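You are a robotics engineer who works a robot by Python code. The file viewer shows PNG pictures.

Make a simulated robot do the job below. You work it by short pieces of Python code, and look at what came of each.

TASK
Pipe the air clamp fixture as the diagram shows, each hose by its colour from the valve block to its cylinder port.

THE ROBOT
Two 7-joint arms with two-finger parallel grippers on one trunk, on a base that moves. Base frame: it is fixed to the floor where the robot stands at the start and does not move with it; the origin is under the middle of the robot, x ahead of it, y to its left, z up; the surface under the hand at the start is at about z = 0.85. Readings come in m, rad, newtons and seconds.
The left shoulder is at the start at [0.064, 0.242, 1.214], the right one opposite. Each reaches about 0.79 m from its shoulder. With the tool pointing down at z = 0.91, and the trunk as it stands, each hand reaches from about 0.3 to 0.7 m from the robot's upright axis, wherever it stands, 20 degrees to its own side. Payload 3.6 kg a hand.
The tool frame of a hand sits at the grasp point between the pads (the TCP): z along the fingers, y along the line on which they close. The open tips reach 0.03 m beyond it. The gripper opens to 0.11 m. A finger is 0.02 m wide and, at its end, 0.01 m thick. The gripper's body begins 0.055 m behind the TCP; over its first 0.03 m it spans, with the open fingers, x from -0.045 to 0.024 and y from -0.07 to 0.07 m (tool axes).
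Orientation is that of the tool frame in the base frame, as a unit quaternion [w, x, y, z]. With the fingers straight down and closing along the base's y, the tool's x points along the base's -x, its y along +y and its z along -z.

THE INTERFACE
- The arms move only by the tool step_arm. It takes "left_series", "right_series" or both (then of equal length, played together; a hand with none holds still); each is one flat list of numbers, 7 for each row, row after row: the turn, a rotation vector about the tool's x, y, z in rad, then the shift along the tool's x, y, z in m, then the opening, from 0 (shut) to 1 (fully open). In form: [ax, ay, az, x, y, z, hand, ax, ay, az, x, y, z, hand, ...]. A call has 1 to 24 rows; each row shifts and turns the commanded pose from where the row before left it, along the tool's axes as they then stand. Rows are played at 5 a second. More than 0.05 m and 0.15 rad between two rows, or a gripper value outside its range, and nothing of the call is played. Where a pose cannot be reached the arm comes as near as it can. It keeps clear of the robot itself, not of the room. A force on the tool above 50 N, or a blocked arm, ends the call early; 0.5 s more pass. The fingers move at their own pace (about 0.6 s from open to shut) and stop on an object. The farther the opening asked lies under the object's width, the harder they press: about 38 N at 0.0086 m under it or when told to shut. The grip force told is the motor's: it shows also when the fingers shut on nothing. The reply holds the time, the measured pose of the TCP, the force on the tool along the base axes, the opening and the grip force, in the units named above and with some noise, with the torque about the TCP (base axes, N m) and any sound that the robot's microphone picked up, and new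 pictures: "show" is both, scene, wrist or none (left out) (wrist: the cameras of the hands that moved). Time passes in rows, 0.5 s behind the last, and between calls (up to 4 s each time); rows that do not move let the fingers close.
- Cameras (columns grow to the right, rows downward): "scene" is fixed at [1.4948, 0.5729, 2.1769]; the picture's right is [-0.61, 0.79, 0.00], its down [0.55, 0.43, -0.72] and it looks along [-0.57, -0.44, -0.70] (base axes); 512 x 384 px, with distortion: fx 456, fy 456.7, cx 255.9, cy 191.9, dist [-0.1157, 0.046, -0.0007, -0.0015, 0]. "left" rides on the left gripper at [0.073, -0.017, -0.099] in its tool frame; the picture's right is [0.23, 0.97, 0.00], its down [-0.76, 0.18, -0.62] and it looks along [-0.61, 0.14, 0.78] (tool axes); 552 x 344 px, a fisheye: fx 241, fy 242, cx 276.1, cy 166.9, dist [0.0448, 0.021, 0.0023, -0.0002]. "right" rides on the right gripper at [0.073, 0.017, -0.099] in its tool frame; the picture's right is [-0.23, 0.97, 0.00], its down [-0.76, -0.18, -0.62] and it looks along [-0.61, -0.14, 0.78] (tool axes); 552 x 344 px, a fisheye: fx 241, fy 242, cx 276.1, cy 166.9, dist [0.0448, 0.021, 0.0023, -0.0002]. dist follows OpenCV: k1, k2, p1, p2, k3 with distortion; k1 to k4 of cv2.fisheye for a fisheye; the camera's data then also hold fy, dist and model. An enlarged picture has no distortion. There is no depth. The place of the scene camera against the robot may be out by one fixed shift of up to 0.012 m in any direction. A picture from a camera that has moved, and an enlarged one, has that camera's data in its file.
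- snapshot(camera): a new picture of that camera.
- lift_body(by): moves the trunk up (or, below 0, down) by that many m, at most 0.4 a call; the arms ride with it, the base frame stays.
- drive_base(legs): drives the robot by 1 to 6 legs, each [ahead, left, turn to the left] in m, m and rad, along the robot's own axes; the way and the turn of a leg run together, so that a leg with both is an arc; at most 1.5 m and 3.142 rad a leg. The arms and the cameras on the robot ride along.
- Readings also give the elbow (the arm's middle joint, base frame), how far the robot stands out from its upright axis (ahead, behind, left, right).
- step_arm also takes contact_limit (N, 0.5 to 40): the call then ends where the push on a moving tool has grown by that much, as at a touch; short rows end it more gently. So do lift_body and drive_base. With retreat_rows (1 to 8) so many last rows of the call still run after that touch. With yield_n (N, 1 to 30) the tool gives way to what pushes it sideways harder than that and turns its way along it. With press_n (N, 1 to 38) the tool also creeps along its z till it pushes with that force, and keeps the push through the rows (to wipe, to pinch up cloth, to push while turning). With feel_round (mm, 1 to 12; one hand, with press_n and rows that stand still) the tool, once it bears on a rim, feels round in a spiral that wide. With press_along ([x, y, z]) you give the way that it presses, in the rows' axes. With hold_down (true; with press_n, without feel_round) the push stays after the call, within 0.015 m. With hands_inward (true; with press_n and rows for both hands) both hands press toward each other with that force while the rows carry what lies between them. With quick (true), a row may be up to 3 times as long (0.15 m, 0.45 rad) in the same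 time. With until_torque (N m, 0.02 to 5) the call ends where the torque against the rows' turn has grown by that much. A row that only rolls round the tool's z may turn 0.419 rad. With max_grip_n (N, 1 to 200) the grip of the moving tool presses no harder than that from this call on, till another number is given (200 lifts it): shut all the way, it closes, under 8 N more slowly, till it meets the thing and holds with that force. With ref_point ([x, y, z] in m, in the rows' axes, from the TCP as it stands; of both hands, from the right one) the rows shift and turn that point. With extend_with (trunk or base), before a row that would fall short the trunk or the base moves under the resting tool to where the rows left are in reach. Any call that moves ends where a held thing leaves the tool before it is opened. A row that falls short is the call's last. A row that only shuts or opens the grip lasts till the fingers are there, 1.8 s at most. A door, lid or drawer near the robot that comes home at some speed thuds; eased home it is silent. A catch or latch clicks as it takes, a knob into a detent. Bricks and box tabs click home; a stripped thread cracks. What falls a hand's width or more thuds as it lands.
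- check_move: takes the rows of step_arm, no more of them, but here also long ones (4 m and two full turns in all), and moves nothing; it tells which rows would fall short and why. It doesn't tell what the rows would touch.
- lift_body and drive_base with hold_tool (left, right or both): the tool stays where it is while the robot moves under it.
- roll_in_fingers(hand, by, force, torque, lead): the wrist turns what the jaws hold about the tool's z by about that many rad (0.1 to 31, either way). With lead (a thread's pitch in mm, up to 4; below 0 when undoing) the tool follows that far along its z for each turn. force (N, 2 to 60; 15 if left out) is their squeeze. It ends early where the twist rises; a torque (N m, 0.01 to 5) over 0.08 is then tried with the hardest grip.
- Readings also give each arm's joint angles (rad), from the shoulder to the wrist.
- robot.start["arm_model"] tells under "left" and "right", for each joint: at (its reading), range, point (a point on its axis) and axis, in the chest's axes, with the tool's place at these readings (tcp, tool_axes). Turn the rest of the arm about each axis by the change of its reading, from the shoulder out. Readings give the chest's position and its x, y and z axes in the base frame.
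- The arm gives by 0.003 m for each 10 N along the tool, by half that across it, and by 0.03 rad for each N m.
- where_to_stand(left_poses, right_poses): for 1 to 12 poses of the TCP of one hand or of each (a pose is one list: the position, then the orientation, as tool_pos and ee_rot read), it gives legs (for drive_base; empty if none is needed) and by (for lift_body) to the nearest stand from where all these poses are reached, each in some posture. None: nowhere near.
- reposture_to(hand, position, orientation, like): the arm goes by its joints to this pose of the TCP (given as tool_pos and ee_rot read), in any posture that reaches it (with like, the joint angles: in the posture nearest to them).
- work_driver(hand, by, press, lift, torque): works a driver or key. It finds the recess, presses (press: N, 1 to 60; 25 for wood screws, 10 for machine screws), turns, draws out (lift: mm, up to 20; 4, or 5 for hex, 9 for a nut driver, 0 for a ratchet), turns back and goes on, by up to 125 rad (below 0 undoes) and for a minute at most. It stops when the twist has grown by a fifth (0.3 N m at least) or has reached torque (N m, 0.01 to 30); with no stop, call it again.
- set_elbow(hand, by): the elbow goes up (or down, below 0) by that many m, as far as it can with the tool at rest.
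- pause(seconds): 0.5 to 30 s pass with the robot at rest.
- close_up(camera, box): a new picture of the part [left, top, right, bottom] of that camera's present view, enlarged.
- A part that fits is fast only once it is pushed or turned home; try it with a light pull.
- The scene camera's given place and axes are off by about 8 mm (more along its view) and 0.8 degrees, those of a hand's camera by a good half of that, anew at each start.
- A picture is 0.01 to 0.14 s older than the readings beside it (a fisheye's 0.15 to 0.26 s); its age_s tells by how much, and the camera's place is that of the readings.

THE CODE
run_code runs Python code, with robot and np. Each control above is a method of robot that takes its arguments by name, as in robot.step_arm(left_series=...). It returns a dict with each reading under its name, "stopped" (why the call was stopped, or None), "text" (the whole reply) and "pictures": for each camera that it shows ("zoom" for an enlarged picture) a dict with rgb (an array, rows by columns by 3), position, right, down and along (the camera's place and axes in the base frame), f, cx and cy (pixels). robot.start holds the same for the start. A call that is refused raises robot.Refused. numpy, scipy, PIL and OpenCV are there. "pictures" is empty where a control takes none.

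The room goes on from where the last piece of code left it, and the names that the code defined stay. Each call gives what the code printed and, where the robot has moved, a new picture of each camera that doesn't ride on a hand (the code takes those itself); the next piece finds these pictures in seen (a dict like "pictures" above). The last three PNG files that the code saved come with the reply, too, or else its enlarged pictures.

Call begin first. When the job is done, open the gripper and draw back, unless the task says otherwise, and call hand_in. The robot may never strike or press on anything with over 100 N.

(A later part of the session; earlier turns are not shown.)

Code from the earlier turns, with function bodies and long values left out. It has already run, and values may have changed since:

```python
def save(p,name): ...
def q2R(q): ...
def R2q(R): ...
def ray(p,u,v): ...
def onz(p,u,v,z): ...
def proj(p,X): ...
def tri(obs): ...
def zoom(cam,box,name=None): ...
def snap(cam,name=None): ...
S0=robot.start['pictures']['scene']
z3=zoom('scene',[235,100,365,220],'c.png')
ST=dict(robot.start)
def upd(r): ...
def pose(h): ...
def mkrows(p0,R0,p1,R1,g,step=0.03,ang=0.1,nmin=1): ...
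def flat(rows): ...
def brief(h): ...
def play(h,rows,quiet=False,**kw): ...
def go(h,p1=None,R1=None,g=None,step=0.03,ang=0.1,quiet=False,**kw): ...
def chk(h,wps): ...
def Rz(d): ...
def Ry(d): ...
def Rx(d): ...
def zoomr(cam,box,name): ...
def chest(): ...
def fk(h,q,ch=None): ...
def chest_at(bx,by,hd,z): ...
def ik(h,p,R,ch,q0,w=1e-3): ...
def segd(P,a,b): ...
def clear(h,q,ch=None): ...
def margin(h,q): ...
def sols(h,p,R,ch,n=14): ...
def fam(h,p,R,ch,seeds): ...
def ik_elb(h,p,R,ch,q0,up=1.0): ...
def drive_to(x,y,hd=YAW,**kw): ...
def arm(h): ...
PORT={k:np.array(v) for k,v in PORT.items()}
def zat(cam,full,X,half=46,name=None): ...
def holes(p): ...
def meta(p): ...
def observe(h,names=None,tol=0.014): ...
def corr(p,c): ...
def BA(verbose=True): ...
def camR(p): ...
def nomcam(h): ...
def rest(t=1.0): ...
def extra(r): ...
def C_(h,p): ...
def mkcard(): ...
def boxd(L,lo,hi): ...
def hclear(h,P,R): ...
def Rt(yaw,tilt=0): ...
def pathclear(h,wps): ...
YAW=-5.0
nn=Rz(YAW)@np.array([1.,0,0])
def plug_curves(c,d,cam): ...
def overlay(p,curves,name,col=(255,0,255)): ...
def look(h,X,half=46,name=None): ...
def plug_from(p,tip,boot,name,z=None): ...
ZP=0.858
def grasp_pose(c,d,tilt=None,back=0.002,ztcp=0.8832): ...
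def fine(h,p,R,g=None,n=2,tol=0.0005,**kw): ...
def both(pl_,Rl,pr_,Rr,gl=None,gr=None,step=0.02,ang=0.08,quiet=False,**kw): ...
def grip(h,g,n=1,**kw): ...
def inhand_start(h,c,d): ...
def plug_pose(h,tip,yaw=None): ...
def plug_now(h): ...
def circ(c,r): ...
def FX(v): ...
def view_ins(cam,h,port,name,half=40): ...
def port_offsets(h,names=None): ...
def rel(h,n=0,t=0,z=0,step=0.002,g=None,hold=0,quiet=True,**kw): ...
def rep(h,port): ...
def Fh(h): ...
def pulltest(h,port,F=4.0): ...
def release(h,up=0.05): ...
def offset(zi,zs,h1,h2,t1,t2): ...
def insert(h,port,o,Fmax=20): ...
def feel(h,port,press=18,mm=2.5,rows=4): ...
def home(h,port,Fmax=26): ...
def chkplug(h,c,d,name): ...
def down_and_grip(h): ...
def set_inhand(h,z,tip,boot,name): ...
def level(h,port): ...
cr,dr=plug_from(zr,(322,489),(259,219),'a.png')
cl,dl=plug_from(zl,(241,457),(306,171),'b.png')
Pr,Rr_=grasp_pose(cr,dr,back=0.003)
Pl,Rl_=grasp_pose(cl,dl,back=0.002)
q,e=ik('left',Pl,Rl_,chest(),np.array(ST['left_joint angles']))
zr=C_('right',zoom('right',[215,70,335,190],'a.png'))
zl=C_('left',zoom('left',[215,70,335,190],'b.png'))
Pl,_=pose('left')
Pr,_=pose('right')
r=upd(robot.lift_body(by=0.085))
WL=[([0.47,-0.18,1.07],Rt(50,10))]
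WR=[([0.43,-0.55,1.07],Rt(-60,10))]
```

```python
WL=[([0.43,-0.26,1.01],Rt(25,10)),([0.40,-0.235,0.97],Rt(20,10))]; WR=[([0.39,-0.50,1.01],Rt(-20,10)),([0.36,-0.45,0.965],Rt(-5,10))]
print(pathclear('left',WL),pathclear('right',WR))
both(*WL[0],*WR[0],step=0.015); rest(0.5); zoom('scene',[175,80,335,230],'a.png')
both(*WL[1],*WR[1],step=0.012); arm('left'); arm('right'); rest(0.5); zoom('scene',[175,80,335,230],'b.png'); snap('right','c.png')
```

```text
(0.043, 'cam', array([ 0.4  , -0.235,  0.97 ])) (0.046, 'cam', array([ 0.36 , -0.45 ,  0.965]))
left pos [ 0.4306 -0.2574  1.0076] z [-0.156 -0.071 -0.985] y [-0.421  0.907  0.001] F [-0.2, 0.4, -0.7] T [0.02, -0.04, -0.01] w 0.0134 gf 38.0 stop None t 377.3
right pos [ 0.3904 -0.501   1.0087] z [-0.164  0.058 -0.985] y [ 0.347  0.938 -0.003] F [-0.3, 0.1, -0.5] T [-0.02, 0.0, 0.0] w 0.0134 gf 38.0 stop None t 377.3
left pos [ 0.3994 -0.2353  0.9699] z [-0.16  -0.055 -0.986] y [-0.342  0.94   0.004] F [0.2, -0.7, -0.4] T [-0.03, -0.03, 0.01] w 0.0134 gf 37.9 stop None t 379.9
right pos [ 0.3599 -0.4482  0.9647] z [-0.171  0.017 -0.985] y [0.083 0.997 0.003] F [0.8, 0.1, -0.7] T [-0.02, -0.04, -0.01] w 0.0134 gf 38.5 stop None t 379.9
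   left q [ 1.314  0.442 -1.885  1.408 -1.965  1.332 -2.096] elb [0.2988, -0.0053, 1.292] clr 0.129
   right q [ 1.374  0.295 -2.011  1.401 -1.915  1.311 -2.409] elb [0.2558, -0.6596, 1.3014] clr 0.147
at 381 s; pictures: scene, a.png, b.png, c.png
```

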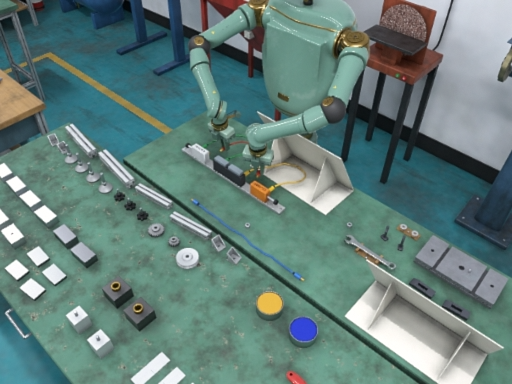

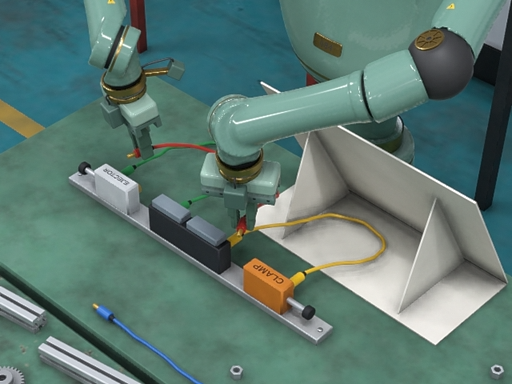

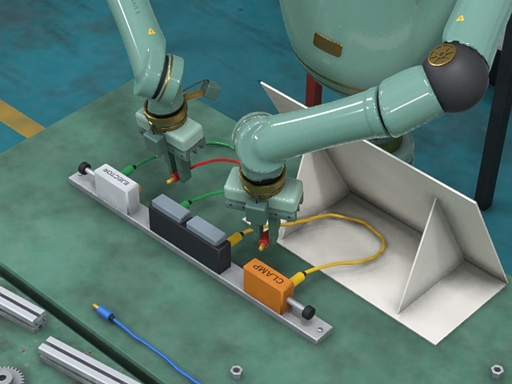

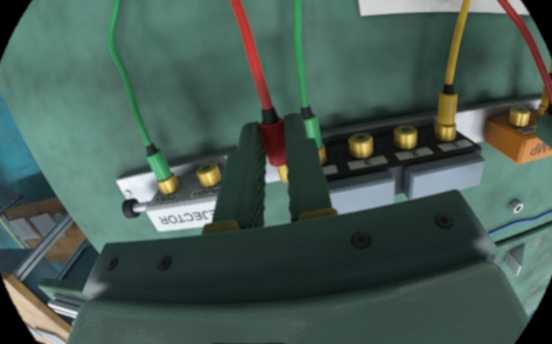

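```python
P,R=plug_pose('right',PORT['V3']-0.007*nn); print(P)
WR=[(P+[0.0,0,0.04],R),(P+[-0.002,0,0.015],R),(P,R)]; WL=[([0.395,-0.195,0.965],Rt(-3,10))]
print(pathclear('left',WL),pathclear('right',WR))
both(*WL[0],*WR[0],step=0.01); rest(0.5); arm('left'); arm('right')
go('right',*WR[1],step=0.008,contact_limit=5); rest(0.5)
fine('right',P,R,n=1,contact_limit=5); arm('right'); rest(0.5); rep('right','V3')
zi=view_ins('right','right','V3','a.png'); zs=view_ins('left','right','V3','b.png',half=22); zoom('scene',[175,80,335,230],'c.png')
```

```text
[ 0.3602 -0.3881  0.9185]
(0.024, 'cam', array([ 0.395, -0.195,  0.965])) (0.013, 'cam', array([ 0.36 , -0.388,  0.959]))
left pos [ 0.3944 -0.1954  0.9664] z [-0.179  0.007 -0.984] y [ 0.052  0.999 -0.003] F [-0.1, -0.5, -0.6] T [-0.01, 0.01, 0.02] w 0.0134 gf 38.2 stop None t 382.9
right pos [ 0.3613 -0.3912  0.9604] z [-0.171  0.015 -0.985] y [0.082 0.997 0.001] F [-0.7, -0.3, -0.7] T [0.04, -0.01, 0.03] w 0.0134 gf 37.6 stop None t 382.9
   left q [ 1.36   0.497 -1.97   1.447 -1.941  1.332 -2.517] elb [0.2971, 0.0131, 1.3015] clr 0.129
   right q [ 1.34   0.136 -1.995  1.281 -1.904  1.33  -2.372] elb [0.2582, -0.6094, 1.2885] clr 0.122
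right pos [ 0.3563 -0.3875  0.9338] z [-0.171  0.016 -0.985] y [0.092 0.996 0.   ] F [0.6, 0.0, -0.4] T [-0.03, -0.04, 0.06] w 0.0134 gf 37.8 stop None t 384.9
right pos [ 0.3614 -0.3868  0.9163] z [-0.175  0.013 -0.984] y [ 0.08   0.997 -0.001] F [-0.6, -1.0, -0.2] T [0.0, 0.01, 0.02] w 0.0134 gf 37.7 stop None t 387.8
   right q [ 1.243  0.073 -2.011  1.121 -1.901  1.278 -2.428] elb [0.255, -0.5908, 1.2608] clr 0.122
right tip-port mm [-6.1  1.6 -2.3] F(n,t,z) [ 0.4 -0.4  0. ] T [0.01, -0.01, 0.01] w 0.0134 t 388.4
at 388 s; pictures: scene, a.png, b.png, c.png
```

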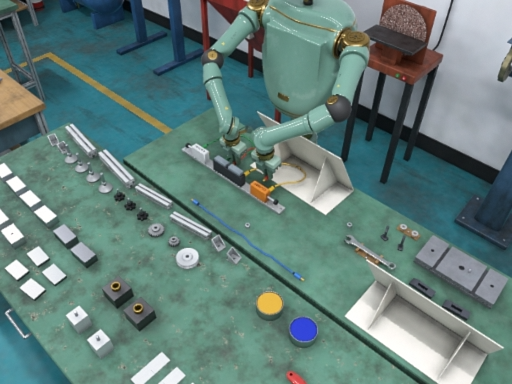

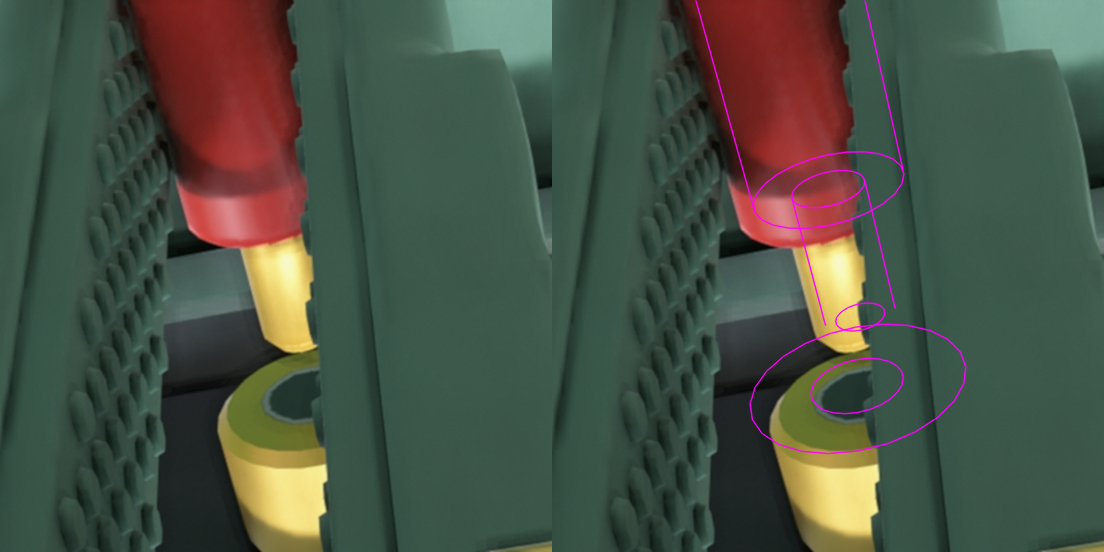

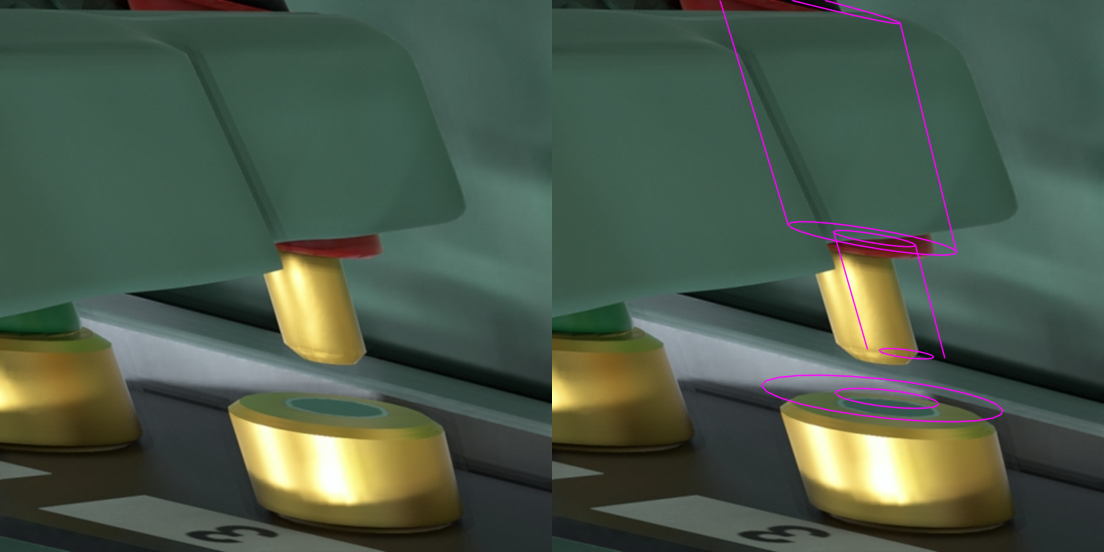

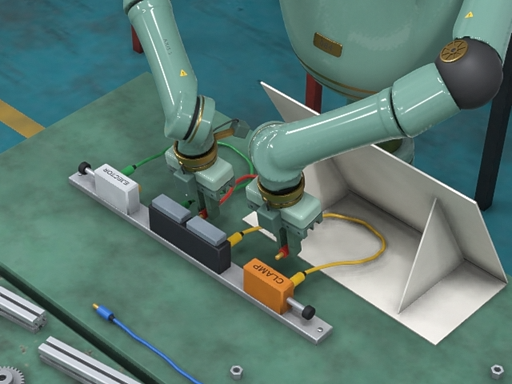

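```python
o=offset(zi,zs,(307,394),(336,408),(294,338),(327,357))
rel('right',-o[0]-0.002,-o[1],-o[2],hold=3); rep('right','V3')
r=feel('right','V3',press=14); brief('right')
zi=view_ins('right','right','V3','a.png'); zs=view_ins('left','right','V3','b.png',half=22)
```

```text
[0.0002, 0.0002] [0.0, 0.0] tip-hole (n,t,z) mm [-6.41  0.1  -0.39]
right tip-port mm [-1.5 -0.6 -0.6] F(n,t,z) [-0.2 -0.3 -0.8] T [-0.03, 0.02, -0.01] w 0.0134 t 389.6
   >> the right tool went since the first touch: [0.0059, -0.0003, 0.0011] | stopped in row 4 (right hand): it sank and bears again, or is held from two sides; the commanded pose is now the measured one
right tip-port mm [ 9.9  2.  -1.9] F(n,t,z) [-4.9 -1.5  1.2] T [-0.01, 0.0, 0.03] w 0.0134 t 393.2
right pos [ 0.3789 -0.3876  0.9182] z [-0.232  0.016 -0.973] y [ 0.088  0.996 -0.004] F [-5.0, -1.1, 1.2] T [-0.01, 0.0, 0.03] w 0.0134 gf 37.6 stop stopped in row 4 (right hand): it sank and bears again, or is held from two sides; the commanded pose is now the measured one t 393.2
at 394 s; pictures: scene, a.png, b.png
```

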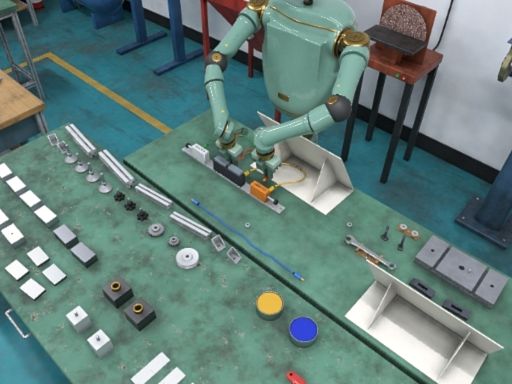

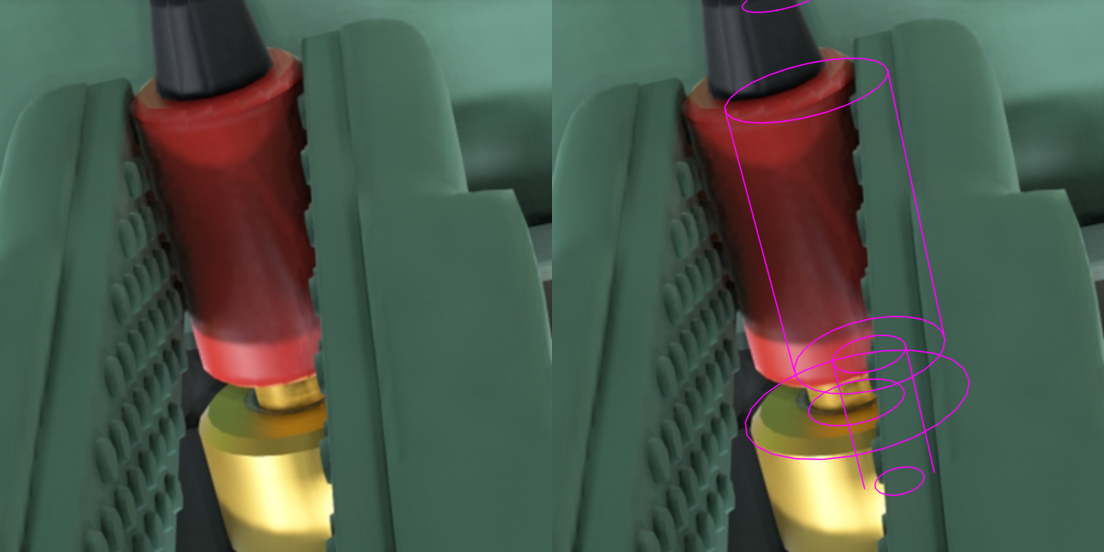

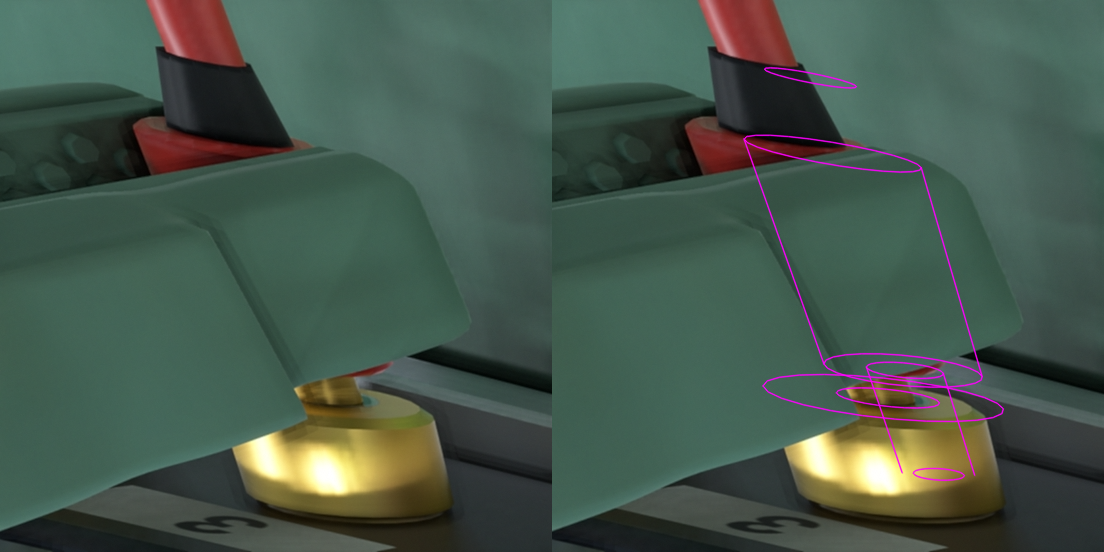

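```python
level('right','V3')
ok=home('right','V3')
if ok: pulltest('right','V3',3.5)
brief('right')
zi=view_ins('right','right','V3','a.png'); zs=view_ins('left','right','V3','b.png',half=22)
```

```text
right tip-port mm [ 9.1  2.1 -2.1] F(n,t,z) [-6.  -2.1  2.3] T [-0.04, 0.08, -0.03] w 0.0134 t 394.6
right tip-port mm [ 9.1  2.2 -2.1] F(n,t,z) [-7.4 -1.5  1.4] T [-0.04, 0.12, 0.02] w 0.0134 t 395.6
right tip-port mm [10.5  1.6 -1.2] F(n,t,z) [-12.5   0.8   2. ] T [0.03, 0.21, 0.03] w 0.0134 t 396.6
right tip-port mm [10.6  1.6 -2. ] F(n,t,z) [-15.9  -1.4   2.9] T [-0.06, 0.31, -0.07] w 0.0134 t 397.6
   >> heard: snap
right tip-port mm [14.1  1.3 -2.3] F(n,t,z) [-10.9  -2.5  -0.4] T [0.0, 0.28, -0.02] w 0.0134 t 398.6
right tip-port mm [14.1  1.  -2.3] F(n,t,z) [-13.9  -0.7   2.3] T [0.0, 0.26, 0.01] w 0.0134 t 399.6
right tip-port mm [14.   1.1 -2.4] F(n,t,z) [-15.4  -0.9  -0.5] T [-0.05, 0.32, 0.01] w 0.0134 t 400.6
right tip-port mm [14.   1.  -2.5] F(n,t,z) [-20.9  -2.9   1.4] T [-0.02, 0.38, -0.04] w 0.0134 t 401.6
snap
right tip-port mm [14.1  1.1 -2.5] F(n,t,z) [-15.6  -2.   -0.5] T [-0.05, 0.3, -0.01] w 0.0134 t 402.7
right tip-port mm [14.1  1.  -2.5] F(n,t,z) [-12.9  -0.1  -0.7] T [0.02, 0.28, 0.02] w 0.0134 t 403.8
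right tip-port mm [14.1  1.  -2.4] F(n,t,z) [-9.2  0.6 -3. ] T [0.04, 0.22, 0.02] w 0.0134 t 404.9
right tip-port mm [14.1  1.  -2.4] F(n,t,z) [-7.2 -0.2 -0.5] T [0.01, 0.17, 0.05] w 0.0134 t 406.0
right tip-port mm [14.2  1.1 -2.3] F(n,t,z) [-3.5 -1.  -1.6] T [-0.01, 0.08, 0.05] w 0.0134 t 406.9
right tip-port mm [14.1  1.1 -2.4] F(n,t,z) [-1.  -0.1 -4.5] T [0.02, 0.09, 0.04] w 0.0134 t 407.8
right tip-port mm [14.1  1.  -2.4] F(n,t,z) [-1.1 -0.2 -1.7] T [-0.01, 0.09, 0.04] w 0.0134 t 408.7
right tip-port mm [14.1  1.1 -2.4] F(n,t,z) [ 3.5  0.2 -3.1] T [0.0, 0.02, 0.02] w 0.0134 t 409.6
right tip-port mm [14.1  1.  -2.4] F(n,t,z) [ 4.5 -1.5 -0.3] T [0.01, -0.09, 0.01] w 0.0134 t 410.5
right pos [ 0.3812 -0.389   0.916 ] z [-0.165  0.017 -0.986] y [0.088 0.996 0.003] F [4.4, -1.9, -0.3] T [0.01, -0.09, 0.01] w 0.0134 gf 38.1 stop None t 410.5
at 411 s; pictures: scene, a.png, b.png
```

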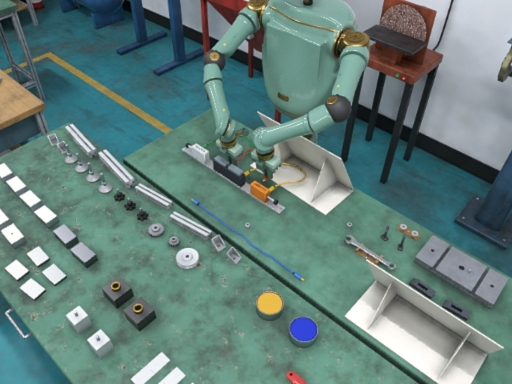

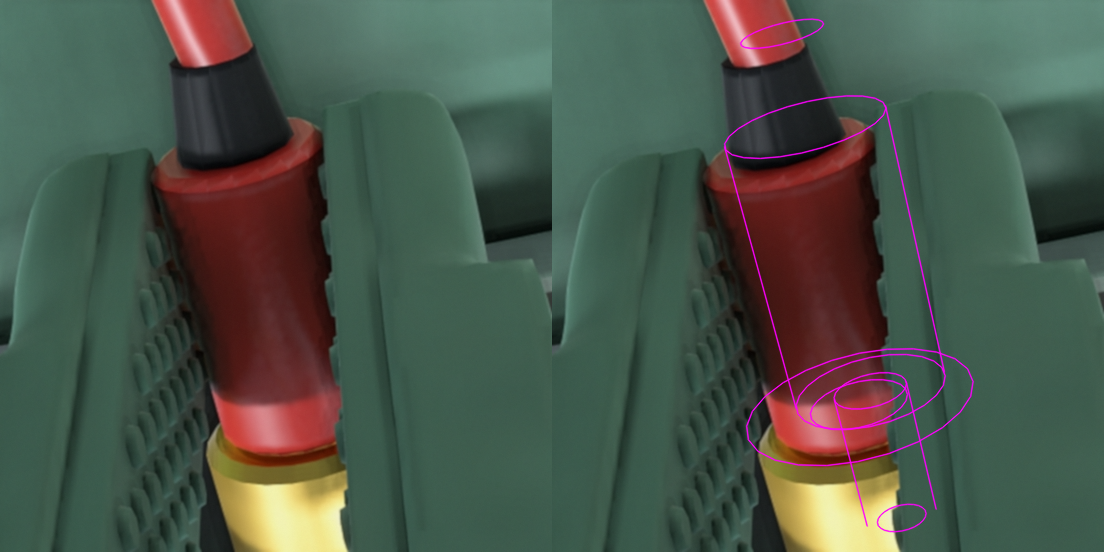

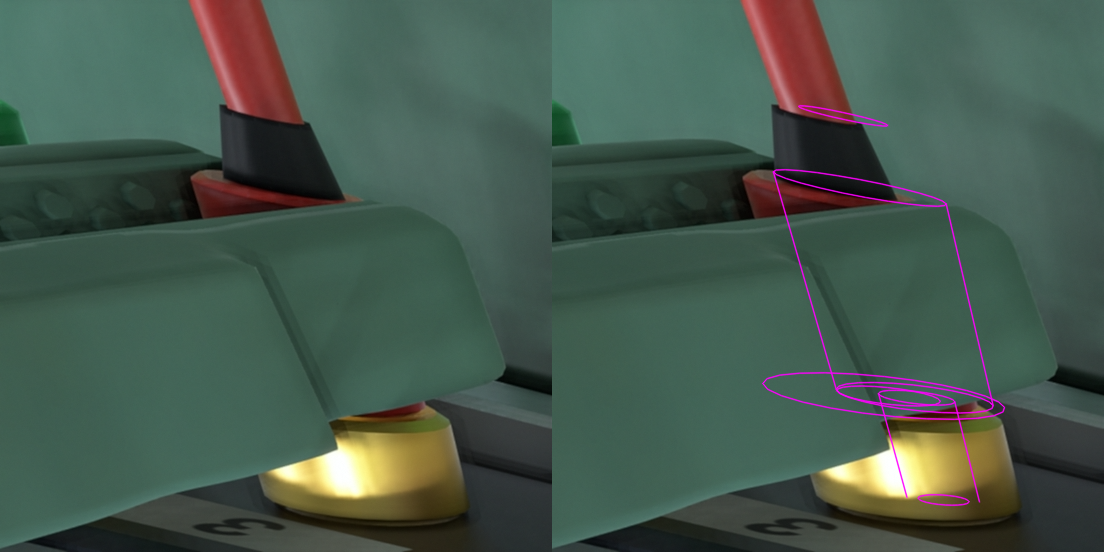

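```python
def release(h,up=0.05,g=0.22):
    rel(h,0.0012,hold=1); grip(h,g,3,quiet=True); rest(0.5); print('F after open',Fh(h).round(1),ST[h+'_gripper_width'])
    r=rel(h,0.05*up,0,up,step=0.008,contact_limit=6); brief(h); return r
release('right')
W=[([0.378,-0.425,0.975],Rt(8,10))]; print(pathclear('right',W)); go('right',*W[0]); arm('right')
P,R=plug_pose('left',PORT['CPush']-0.007*nn); print(P)
WL=[(P+[0.0,0.0,0.03],R),(P,R)]; print(pathclear('left',WL))
go('left',*WL[0],step=0.008); rest(0.5); arm('left')
fine('left',P,R,n=1,contact_limit=5); arm('left'); rest(0.5); rep('left','CPush')
zi=view_ins('left','left','CPush','a.png'); zs=view_ins('right','left','CPush','b.png',half=22); zoom('scene',[175,80,335,230],'c.png')
```

```text
F after open [0.  1.1 0.1] 0.0243
right pos [ 0.3814 -0.3896  0.9667] z [-0.165  0.019 -0.986] y [0.087 0.996 0.005] F [-0.5, 0.0, 0.4] T [0.01, -0.04, -0.02] w 0.0243 gf 0.0 stop None t 414.9
(0.027, 'cam', array([ 0.381, -0.39 ,  0.967]))
right pos [ 0.3791 -0.4241  0.9752] z [-0.176 -0.028 -0.984] y [-0.138  0.99  -0.004] F [0.0, 0.7, 0.1] T [-0.02, 0.0, 0.01] w 0.0243 gf 0.0 stop None t 416.0
   right q [ 1.408  0.171 -2.039  1.271 -1.85   1.363 -2.67 ] elb [0.2666, -0.6206, 1.3111] clr 0.145
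[ 0.3751 -0.2156  0.9172]
(0.017, 'cam', array([ 0.375, -0.216,  0.947]))
left pos [ 0.3766 -0.2163  0.9476] z [-0.167  0.009 -0.986] y [ 0.086  0.996 -0.005] F [1.1, 0.3, 0.1] T [0.03, -0.01, 0.02] w 0.0134 gf 38.1 stop None t 417.3
   left q [ 1.319  0.454 -1.983  1.466 -1.99   1.293 -2.447] elb [0.2964, 0.002, 1.2899] clr 0.108
left pos [ 0.3757 -0.2148  0.9178] z [-0.173  0.018 -0.985] y [0.094 0.996 0.002] F [0.6, -0.4, 0.4] T [0.0, -0.02, 0.01] w 0.0134 gf 37.9 stop None t 420.3
   left q [ 1.26   0.414 -1.991  1.374 -1.986  1.255 -2.478] elb [0.296, -0.0086, 1.2714] clr 0.092
left tip-port mm [-6.4  0.8  0.5] F(n,t,z) [ 0.5 -0.3  0.1] T [0.01, 0.01, -0.02] w 0.0134 t 420.8
at 421 s; pictures: scene, a.png, b.png, c.png
```

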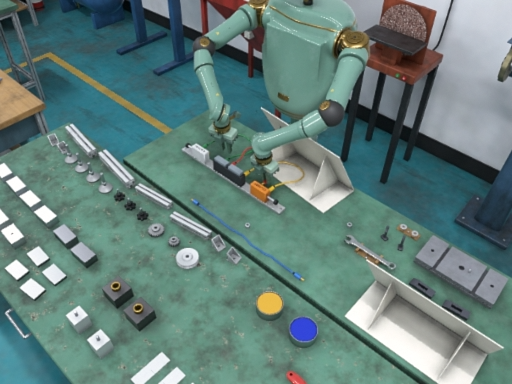

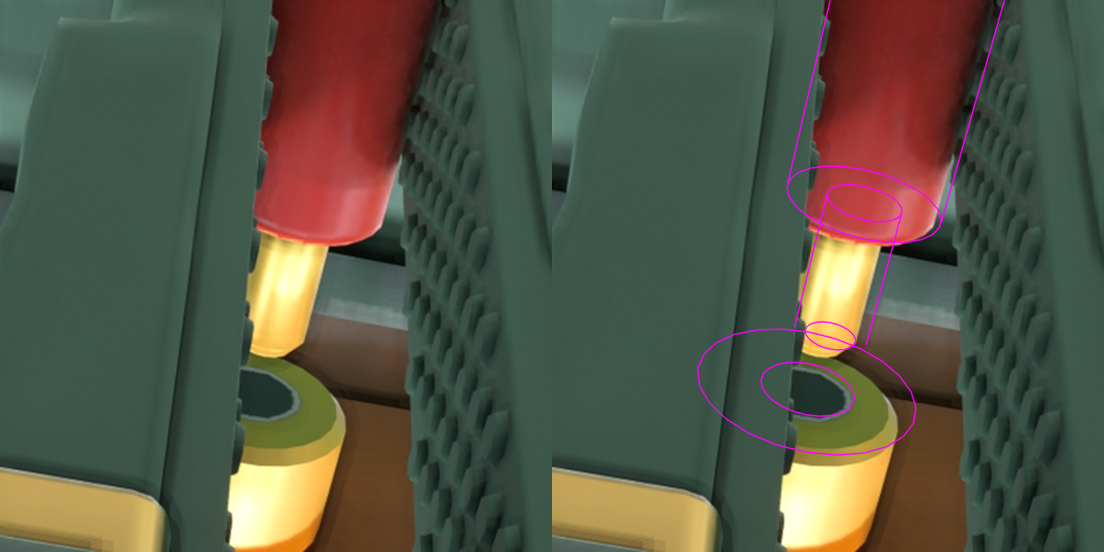

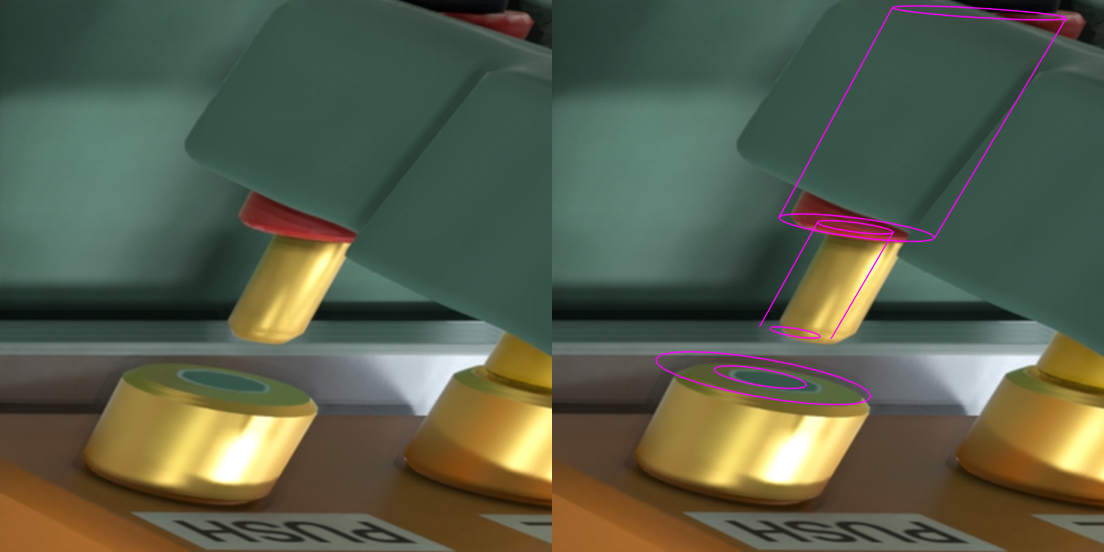

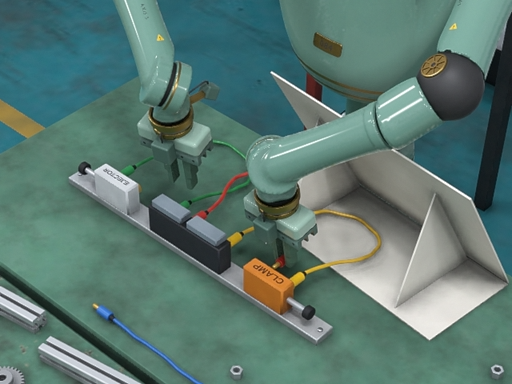

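```python
zc0=z3
def cardnow(name='c.png'):
    z=zoom('scene',[235,100,365,220],name); return z
zc1=cardnow('a.png'); snap('right','b.png'); snap('left','c.png')
print(onz(z3,114,42,1.115),onz(z3,338,367,.85),onz(z3,426,289,.85))
```

```text
[ 0.2695 -0.3809  1.115 ] [0.3513 0.0377 0.85  ] [0.1597 0.0555 0.85  ]
at 421 s; pictures: a.png, b.png, c.png
```

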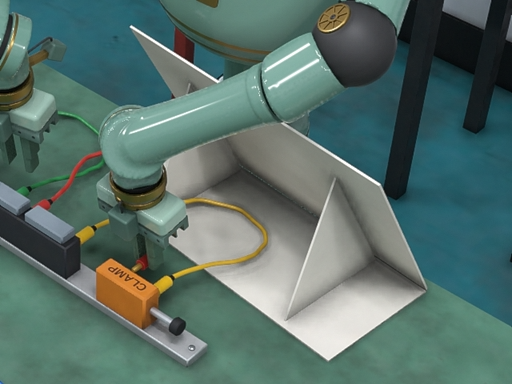

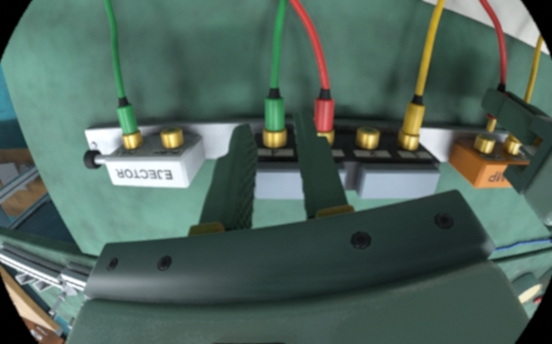

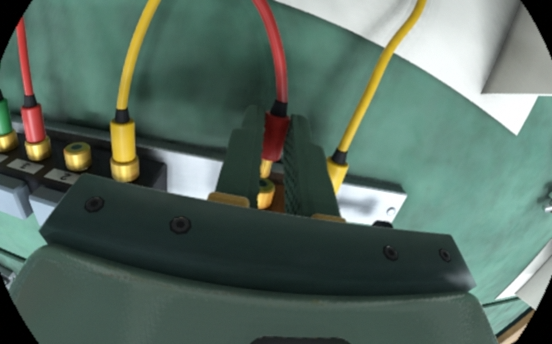

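```python
def cardshift(z,tr,fl,bl):
    a0=np.array([onz(z3,114,42,1.115),onz(z3,338,367,.85),onz(z3,426,289,.85)])[:,:2]
    a1=np.array([onz(z,*tr,1.115),onz(z,*fl,.85),onz(z,*bl,.85)])[:,:2]
    m0,m1=a0.mean(0),a1.mean(0); Hm=(a0-m0).T@(a1-m1); th=np.arctan2(Hm[0,1]-Hm[1,0],Hm[0,0]+Hm[1,1]); R2=np.array([[np.cos(th),-np.sin(th)],[np.sin(th),np.cos(th)]])
    c0=np.array([0.236,-0.165]); print('corner shifts',(a1-a0).round(4).tolist(),'turn deg %.1f'%np.degrees(th),'centre shift',R2@(c0-m0)+m1-c0); return R2,m1-R2@m0
cardshift(zc1,(130,26),(329,361),(426,290))
o=offset(zi,zs,(254,393),(223,380),(272,344),(264,336))
rel('left',-o[0]-0.002,-o[1],-o[2],hold=3); rep('left','CPush')
r=feel('left','CPush',press=14); brief('left')
zi=view_ins('left','left','CPush','a.png'); zs=view_ins('right','left','CPush','b.png',half=22); zc2=cardnow()
```

```text
corner shifts [[-0.0414, -0.0059], [-0.0019, -0.0143], [0.0017, 0.0009]] turn deg -5.4 centre shift [-0.0203 -0.0038]
[0.0002, 0.0002] [0.0002, 0.0002] tip-hole (n,t,z) mm [-6.6   0.32  1.66]
left tip-port mm [-1.9  1.2 -1.9] F(n,t,z) [ 0.4 -0.6 -0.1] T [0.05, -0.01, 0.06] w 0.0134 t 422.1
   >> the left tool went since the first touch: [0.0101, 0.0002, 0.0035] | stopped in row 4 (left hand): it sank and bears again, or is held from two sides; the commanded pose is now the measured one
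left tip-port mm [ 8.   0.  -0.4] F(n,t,z) [-4.5  0.8  1.8] T [0.0, 0.12, 0.03] w 0.0134 t 427.4
left pos [ 0.3913 -0.2168  0.9181] z [-0.22   0.02  -0.975] y [ 0.094  0.996 -0.001] F [-4.4, 1.2, 1.8] T [0.0, 0.12, 0.03] w 0.0134 gf 38.0 stop stopped in row 4 (left hand): it sank and bears again, or is held from two sides; the commanded pose is now the measured one t 427.4
at 427 s; pictures: scene, a.png, b.png, c.png
```

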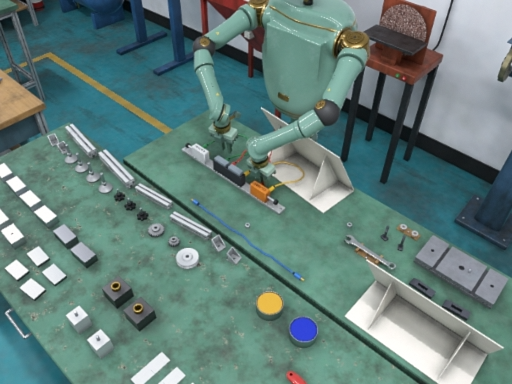

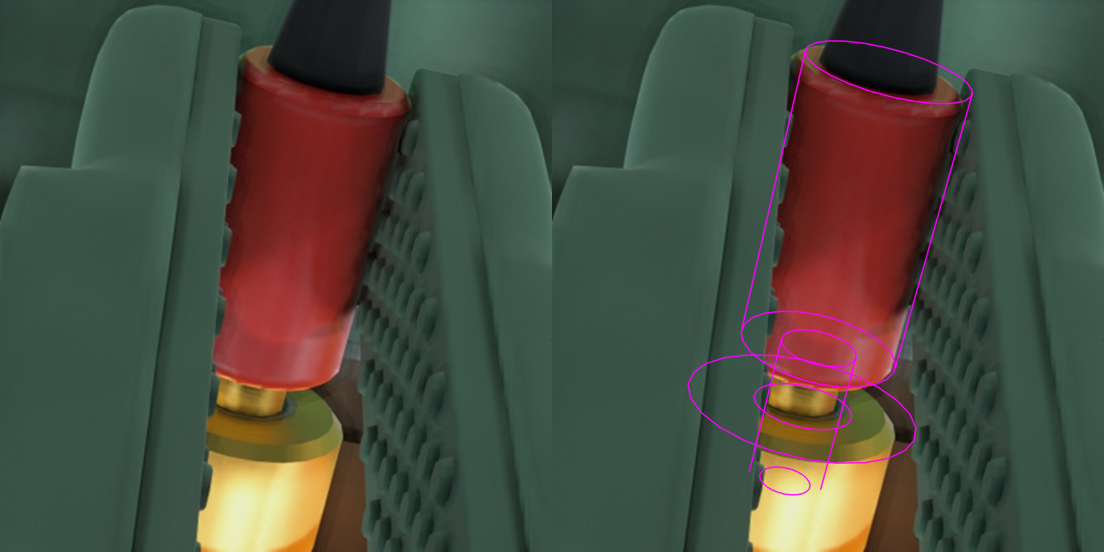

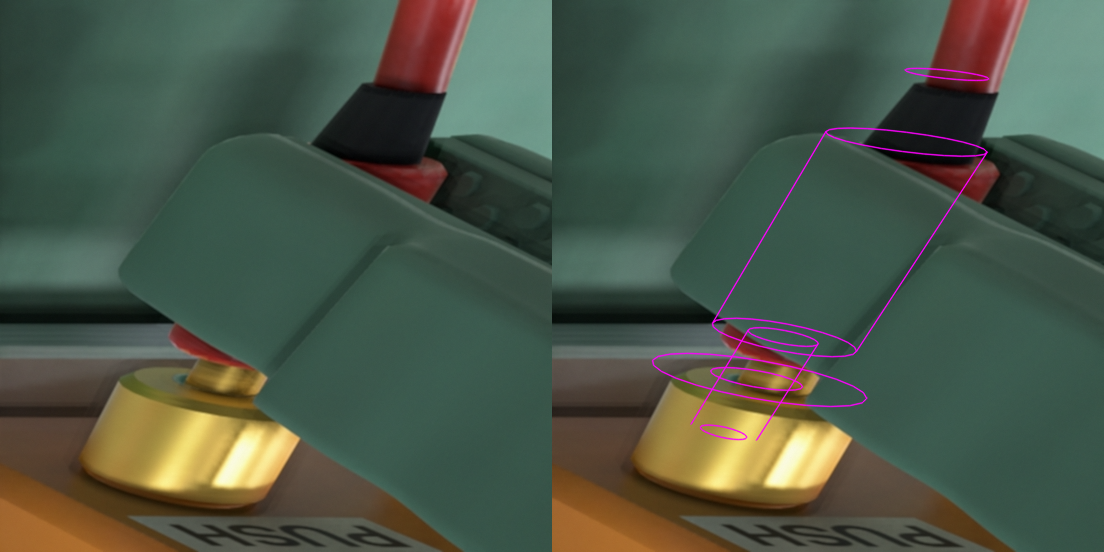

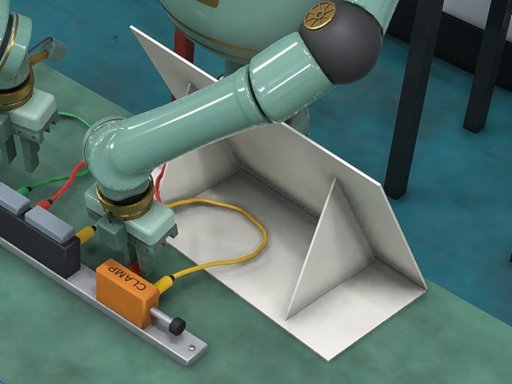

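```python
level('left','CPush')
ok=home('left','CPush')
if ok: pulltest('left','CPush',3.5)
brief('left')
zi=view_ins('left','left','CPush','a.png'); zs=view_ins('right','left','CPush','b.png',half=22)
```

```text
left tip-port mm [9.6 1.5 0.1] F(n,t,z) [-3.8 -0.8  0.3] T [0.03, 0.1, 0.03] w 0.0134 t 428.5
left tip-port mm [9.6 1.5 0.2] F(n,t,z) [-5.9  0.6 -0.8] T [0.02, 0.19, 0.01] w 0.0134 t 429.5
left tip-port mm [9.8 1.5 0.2] F(n,t,z) [-12.6   1.    3. ] T [0.07, 0.23, 0.08] w 0.0134 t 430.5
left tip-port mm [ 9.1 -0.1  0.1] F(n,t,z) [-14.6   0.5   4.2] T [0.03, 0.28, 0.07] w 0.0134 t 431.5
   >> heard: snap
left tip-port mm [13.4  0.   0.1] F(n,t,z) [-11.7   1.8   2.6] T [0.03, 0.25, 0.11] w 0.0134 t 432.5
left tip-port mm [14.7  0.8 -0.6] F(n,t,z) [-12.7   1.9   1. ] T [0.05, 0.28, 0.05] w 0.0134 t 433.5
left tip-port mm [14.8  0.8 -0.7] F(n,t,z) [-15.7  -0.5   1. ] T [0.04, 0.35, 0.01] w 0.0134 t 434.5
left tip-port mm [14.8  0.8 -0.7] F(n,t,z) [-19.7  -0.2   1.7] T [0.05, 0.38, 0.03] w 0.0134 t 435.5
snap
left tip-port mm [14.7  0.8 -0.7] F(n,t,z) [-17.3   1.8  -0.6] T [0.08, 0.38, 0.04] w 0.0134 t 436.6
left tip-port mm [14.7  0.8 -0.6] F(n,t,z) [-12.7   0.2   0.1] T [0.05, 0.34, 0.02] w 0.0134 t 437.7
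left tip-port mm [14.8  0.8 -0.6] F(n,t,z) [-8.2  0.7  0.4] T [0.04, 0.28, 0.01] w 0.0134 t 438.8
left tip-port mm [14.7  0.8 -0.6] F(n,t,z) [-4.5 -2.  -1.4] T [-0.01, 0.26, 0.0] w 0.0134 t 439.9
left tip-port mm [14.8  0.9 -0.6] F(n,t,z) [-2.  -2.2 -1.1] T [-0.03, 0.18, 0.02] w 0.0134 t 440.8
left tip-port mm [14.7  0.8 -0.6] F(n,t,z) [-0.9 -1.2 -1.5] T [-0.02, 0.15, -0.01] w 0.0134 t 441.7
left tip-port mm [14.8  0.9 -0.5] F(n,t,z) [ 3.8 -1.5 -2.3] T [-0.03, 0.09, 0.01] w 0.0134 t 442.6
left pos [ 0.3967 -0.2166  0.9166] z [-0.165  0.015 -0.986] y [0.088 0.996 0.001] F [3.7, -1.8, -2.3] T [-0.03, 0.09, 0.01] w 0.0134 gf 38.2 stop None t 442.6
at 443 s; pictures: scene, a.png, b.png
```

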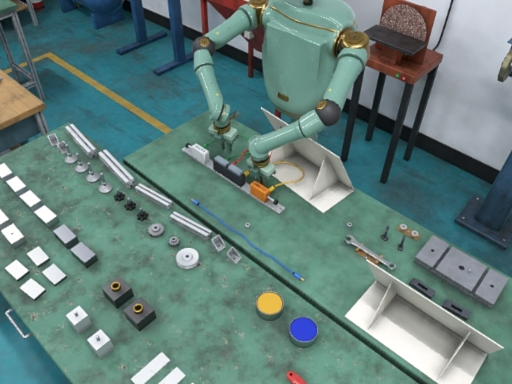

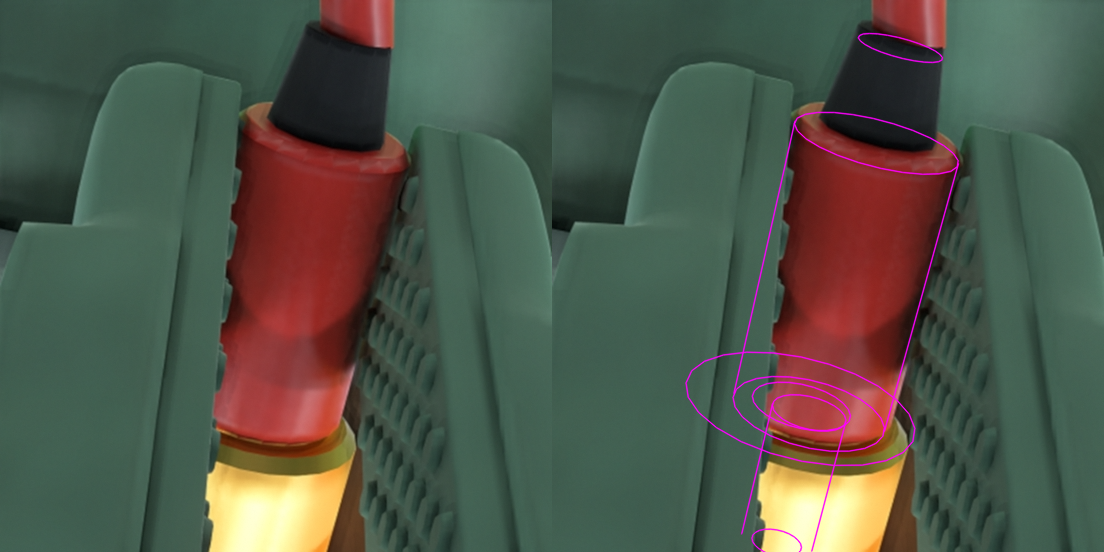

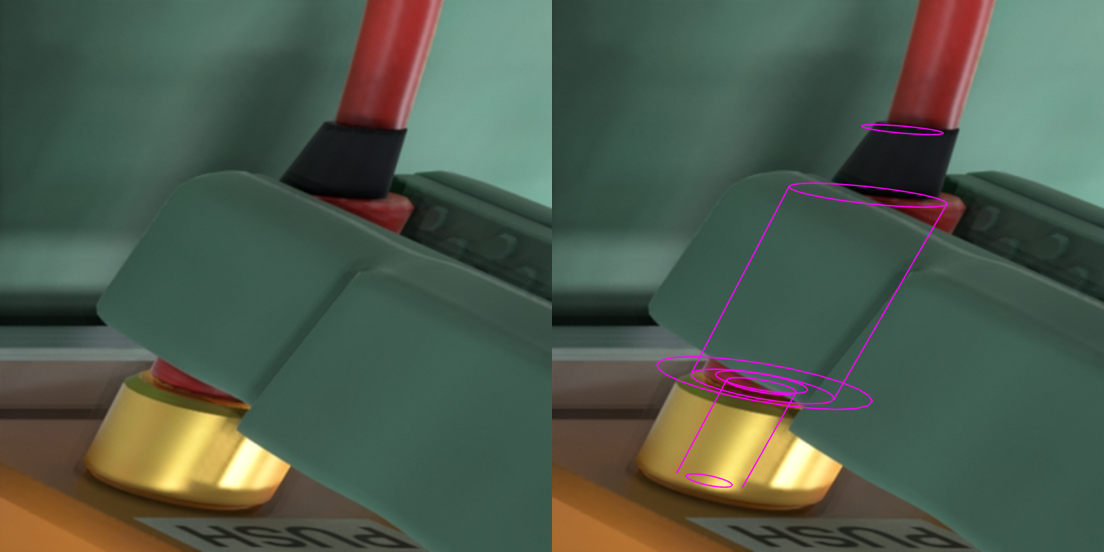

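```python
release('left')
WL=[([0.44,-0.17,1.05],Rt(10,10)),([0.52,0.0,1.12],Rt(85,10))]; WR=[([0.36,-0.47,1.08],Rt(YAW,25))]
print(pathclear('left',WL),pathclear('right',WR))
go('left',*WL[0],quiet=True); go('left',*WL[1],g=0.4,quiet=True); go('right',*WR[0],g=0.4); rest(); arm('right')
snap('right','a.png'); zoom('scene',[205,100,325,200],'b.png'); zc2=cardnow()
```

```text
F after open [ 0.3 -0.4  0. ] 0.0243
left pos [ 0.3987 -0.2147  0.9668] z [-0.167  0.017 -0.986] y [0.088 0.996 0.003] F [-0.4, 0.4, 0.8] T [0.01, 0.0, -0.02] w 0.0243 gf 0.0 stop None t 447.1
(0.028, 'cam', array([ 0.399, -0.215,  0.967])) (0.042, 'cam', array([ 0.379, -0.425,  0.976]))
right pos [ 0.3601 -0.4695  1.0792] z [-0.42   0.041 -0.906] y [0.085 0.996 0.006] F [0.3, 0.0, 0.1] T [0.01, 0.0, -0.01] w 0.0444 gf 0.0 stop None t 453.0
   right q [ 1.592  0.34  -1.995  1.382 -1.627  1.677 -2.742] elb [0.2619, -0.674, 1.3703] clr 0.186
at 454 s; pictures: scene, a.png, b.png, c.png
```

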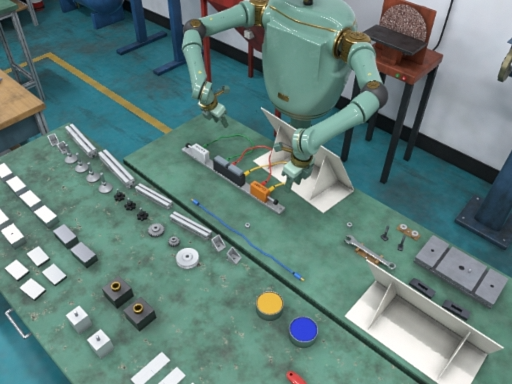

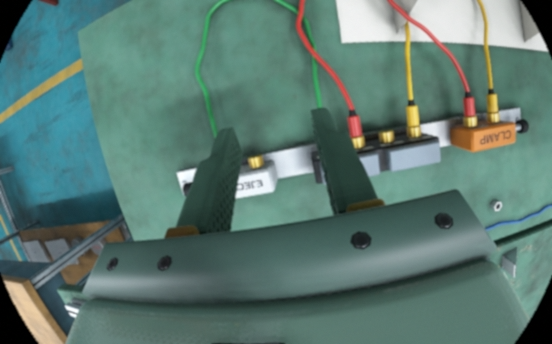

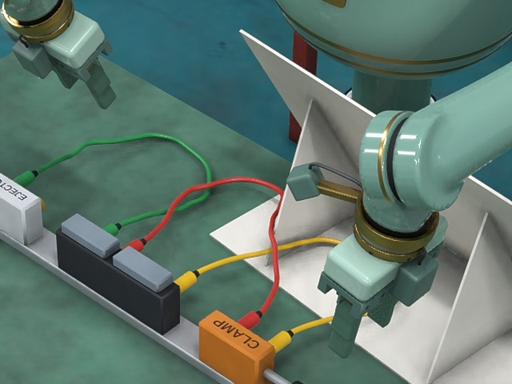

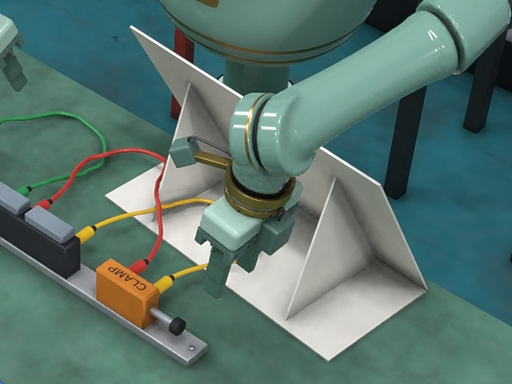

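```python
R2,t2=cardshift(zc2,(130,26),(329,361),(426,290))
CARD0=mkcard(); CARD=CARD0.copy(); CARD[:,:2]=(CARD0[:,:2]-[0,0.022])@R2.T+t2+[0,0.022]
def ony(p,u,v,y):
    o,d=ray(p,u,v); return o+d*(y-o[1])/d[1]
print('badge (base x=-0.28, chest 1.215)',ony(S0,371,135,-0.015)-[-0.28,0,0])
print('badge (base x=-0.28, chest 1.466)',ony(S0,383,82,-0.015)-[-0.28,0,0])
print('badge now',ony(S0,282,97,-0.32-0.015-0.01),ST['robot x, y, heading'],chest()[0])
for n,(px,z) in dict(mtopL=((367,260),1.11),mtopR=((503,347),1.11),mb1=((345,317),.85),mb2=((376,280),.85),nut=((248,225),.853)).items(): print(n,onz(S0,*px,z))
bl=np.array([0.663,0.14,ZP]); br=np.array([0.62,-0.385,ZP])
for h,c,yw,st in(('left',bl,85,[(0.0,-0.02,-20,1.27),(0.0,-0.02,-20,1.24),(0,-0.02,-28,1.27)]),('right',br,-95,[(-0.025,-0.22,10,1.27),(-0.025,-0.22,10,1.24),(-0.025,-0.24,18,1.27)])):
    P,R=grasp_pose(c,Rz(yw)@np.array([1.,0,0]))
    for s in st:
        ch=chest_at(*s); q,e=ik(h,P,R,ch,np.array([1.3,0.4,-1.7,0.7,-1.75,1.3,-1.7])); print(h,s,q.round(2),'e %.4f'%e,'clr %.3f'%clear(h,q,ch),fk(h,q,ch)[2][3])
```

```text
corner shifts [[-0.0414, -0.0059], [-0.0019, -0.0143], [0.0017, 0.0009]] turn deg -5.4 centre shift [-0.0203 -0.0038]
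badge (base x=-0.28, chest 1.215) [ 0.1851 -0.015   0.9554]
badge (base x=-0.28, chest 1.466) [ 0.1742 -0.015   1.2192]
badge now [ 0.1375 -0.345   1.1369] [-0.0405, -0.3205, -0.09] [-0.0309 -0.3235  1.3841]
mtopL [0.6561 0.3334 1.11  ]
mtopR [0.6907 0.7531 1.11  ]
mb1 [0.7048 0.3298 0.85  ]
mb2 [0.5106 0.3428 0.85  ]
nut [ 0.5862 -0.173   0.853 ]
left (0.0, -0.02, -20, 1.27) [ 1.34  0.73 -1.68  0.88 -1.74  1.29 -1.58] e 0.0000 clr 0.217 [0.4217 0.2811 1.1837]
left (0.0, -0.02, -20, 1.24) [ 1.41  0.79 -1.68  1.01 -1.78  1.34 -1.52] e 0.0000 clr 0.212 [0.4244 0.2983 1.1714]
left (0, -0.02, -28, 1.27) [ 1.3   0.99 -1.66  1.1  -1.74  1.22 -1.47] e 0.0000 clr 0.214 [0.4368 0.3    1.1954]
right (-0.025, -0.22, 10, 1.27) [ 1.36  0.47 -1.69  0.73 -1.77  1.31 -1.46] e 0.0000 clr 0.156 [ 0.3637 -0.5126  1.1761]
right (-0.025, -0.22, 10, 1.24) [ 1.43  0.54 -1.69  0.89 -1.81  1.35 -1.38] e 0.0000 clr 0.152 [ 0.3681 -0.5344  1.1644]
right (-0.025, -0.24, 18, 1.27) [ 1.34  0.72 -1.67  1.02 -1.81  1.25 -1.26] e 0.0000 clr 0.175 [ 0.3864 -0.5537  1.1837]
at 454 s; pictures: none, as the robot has not moved
```

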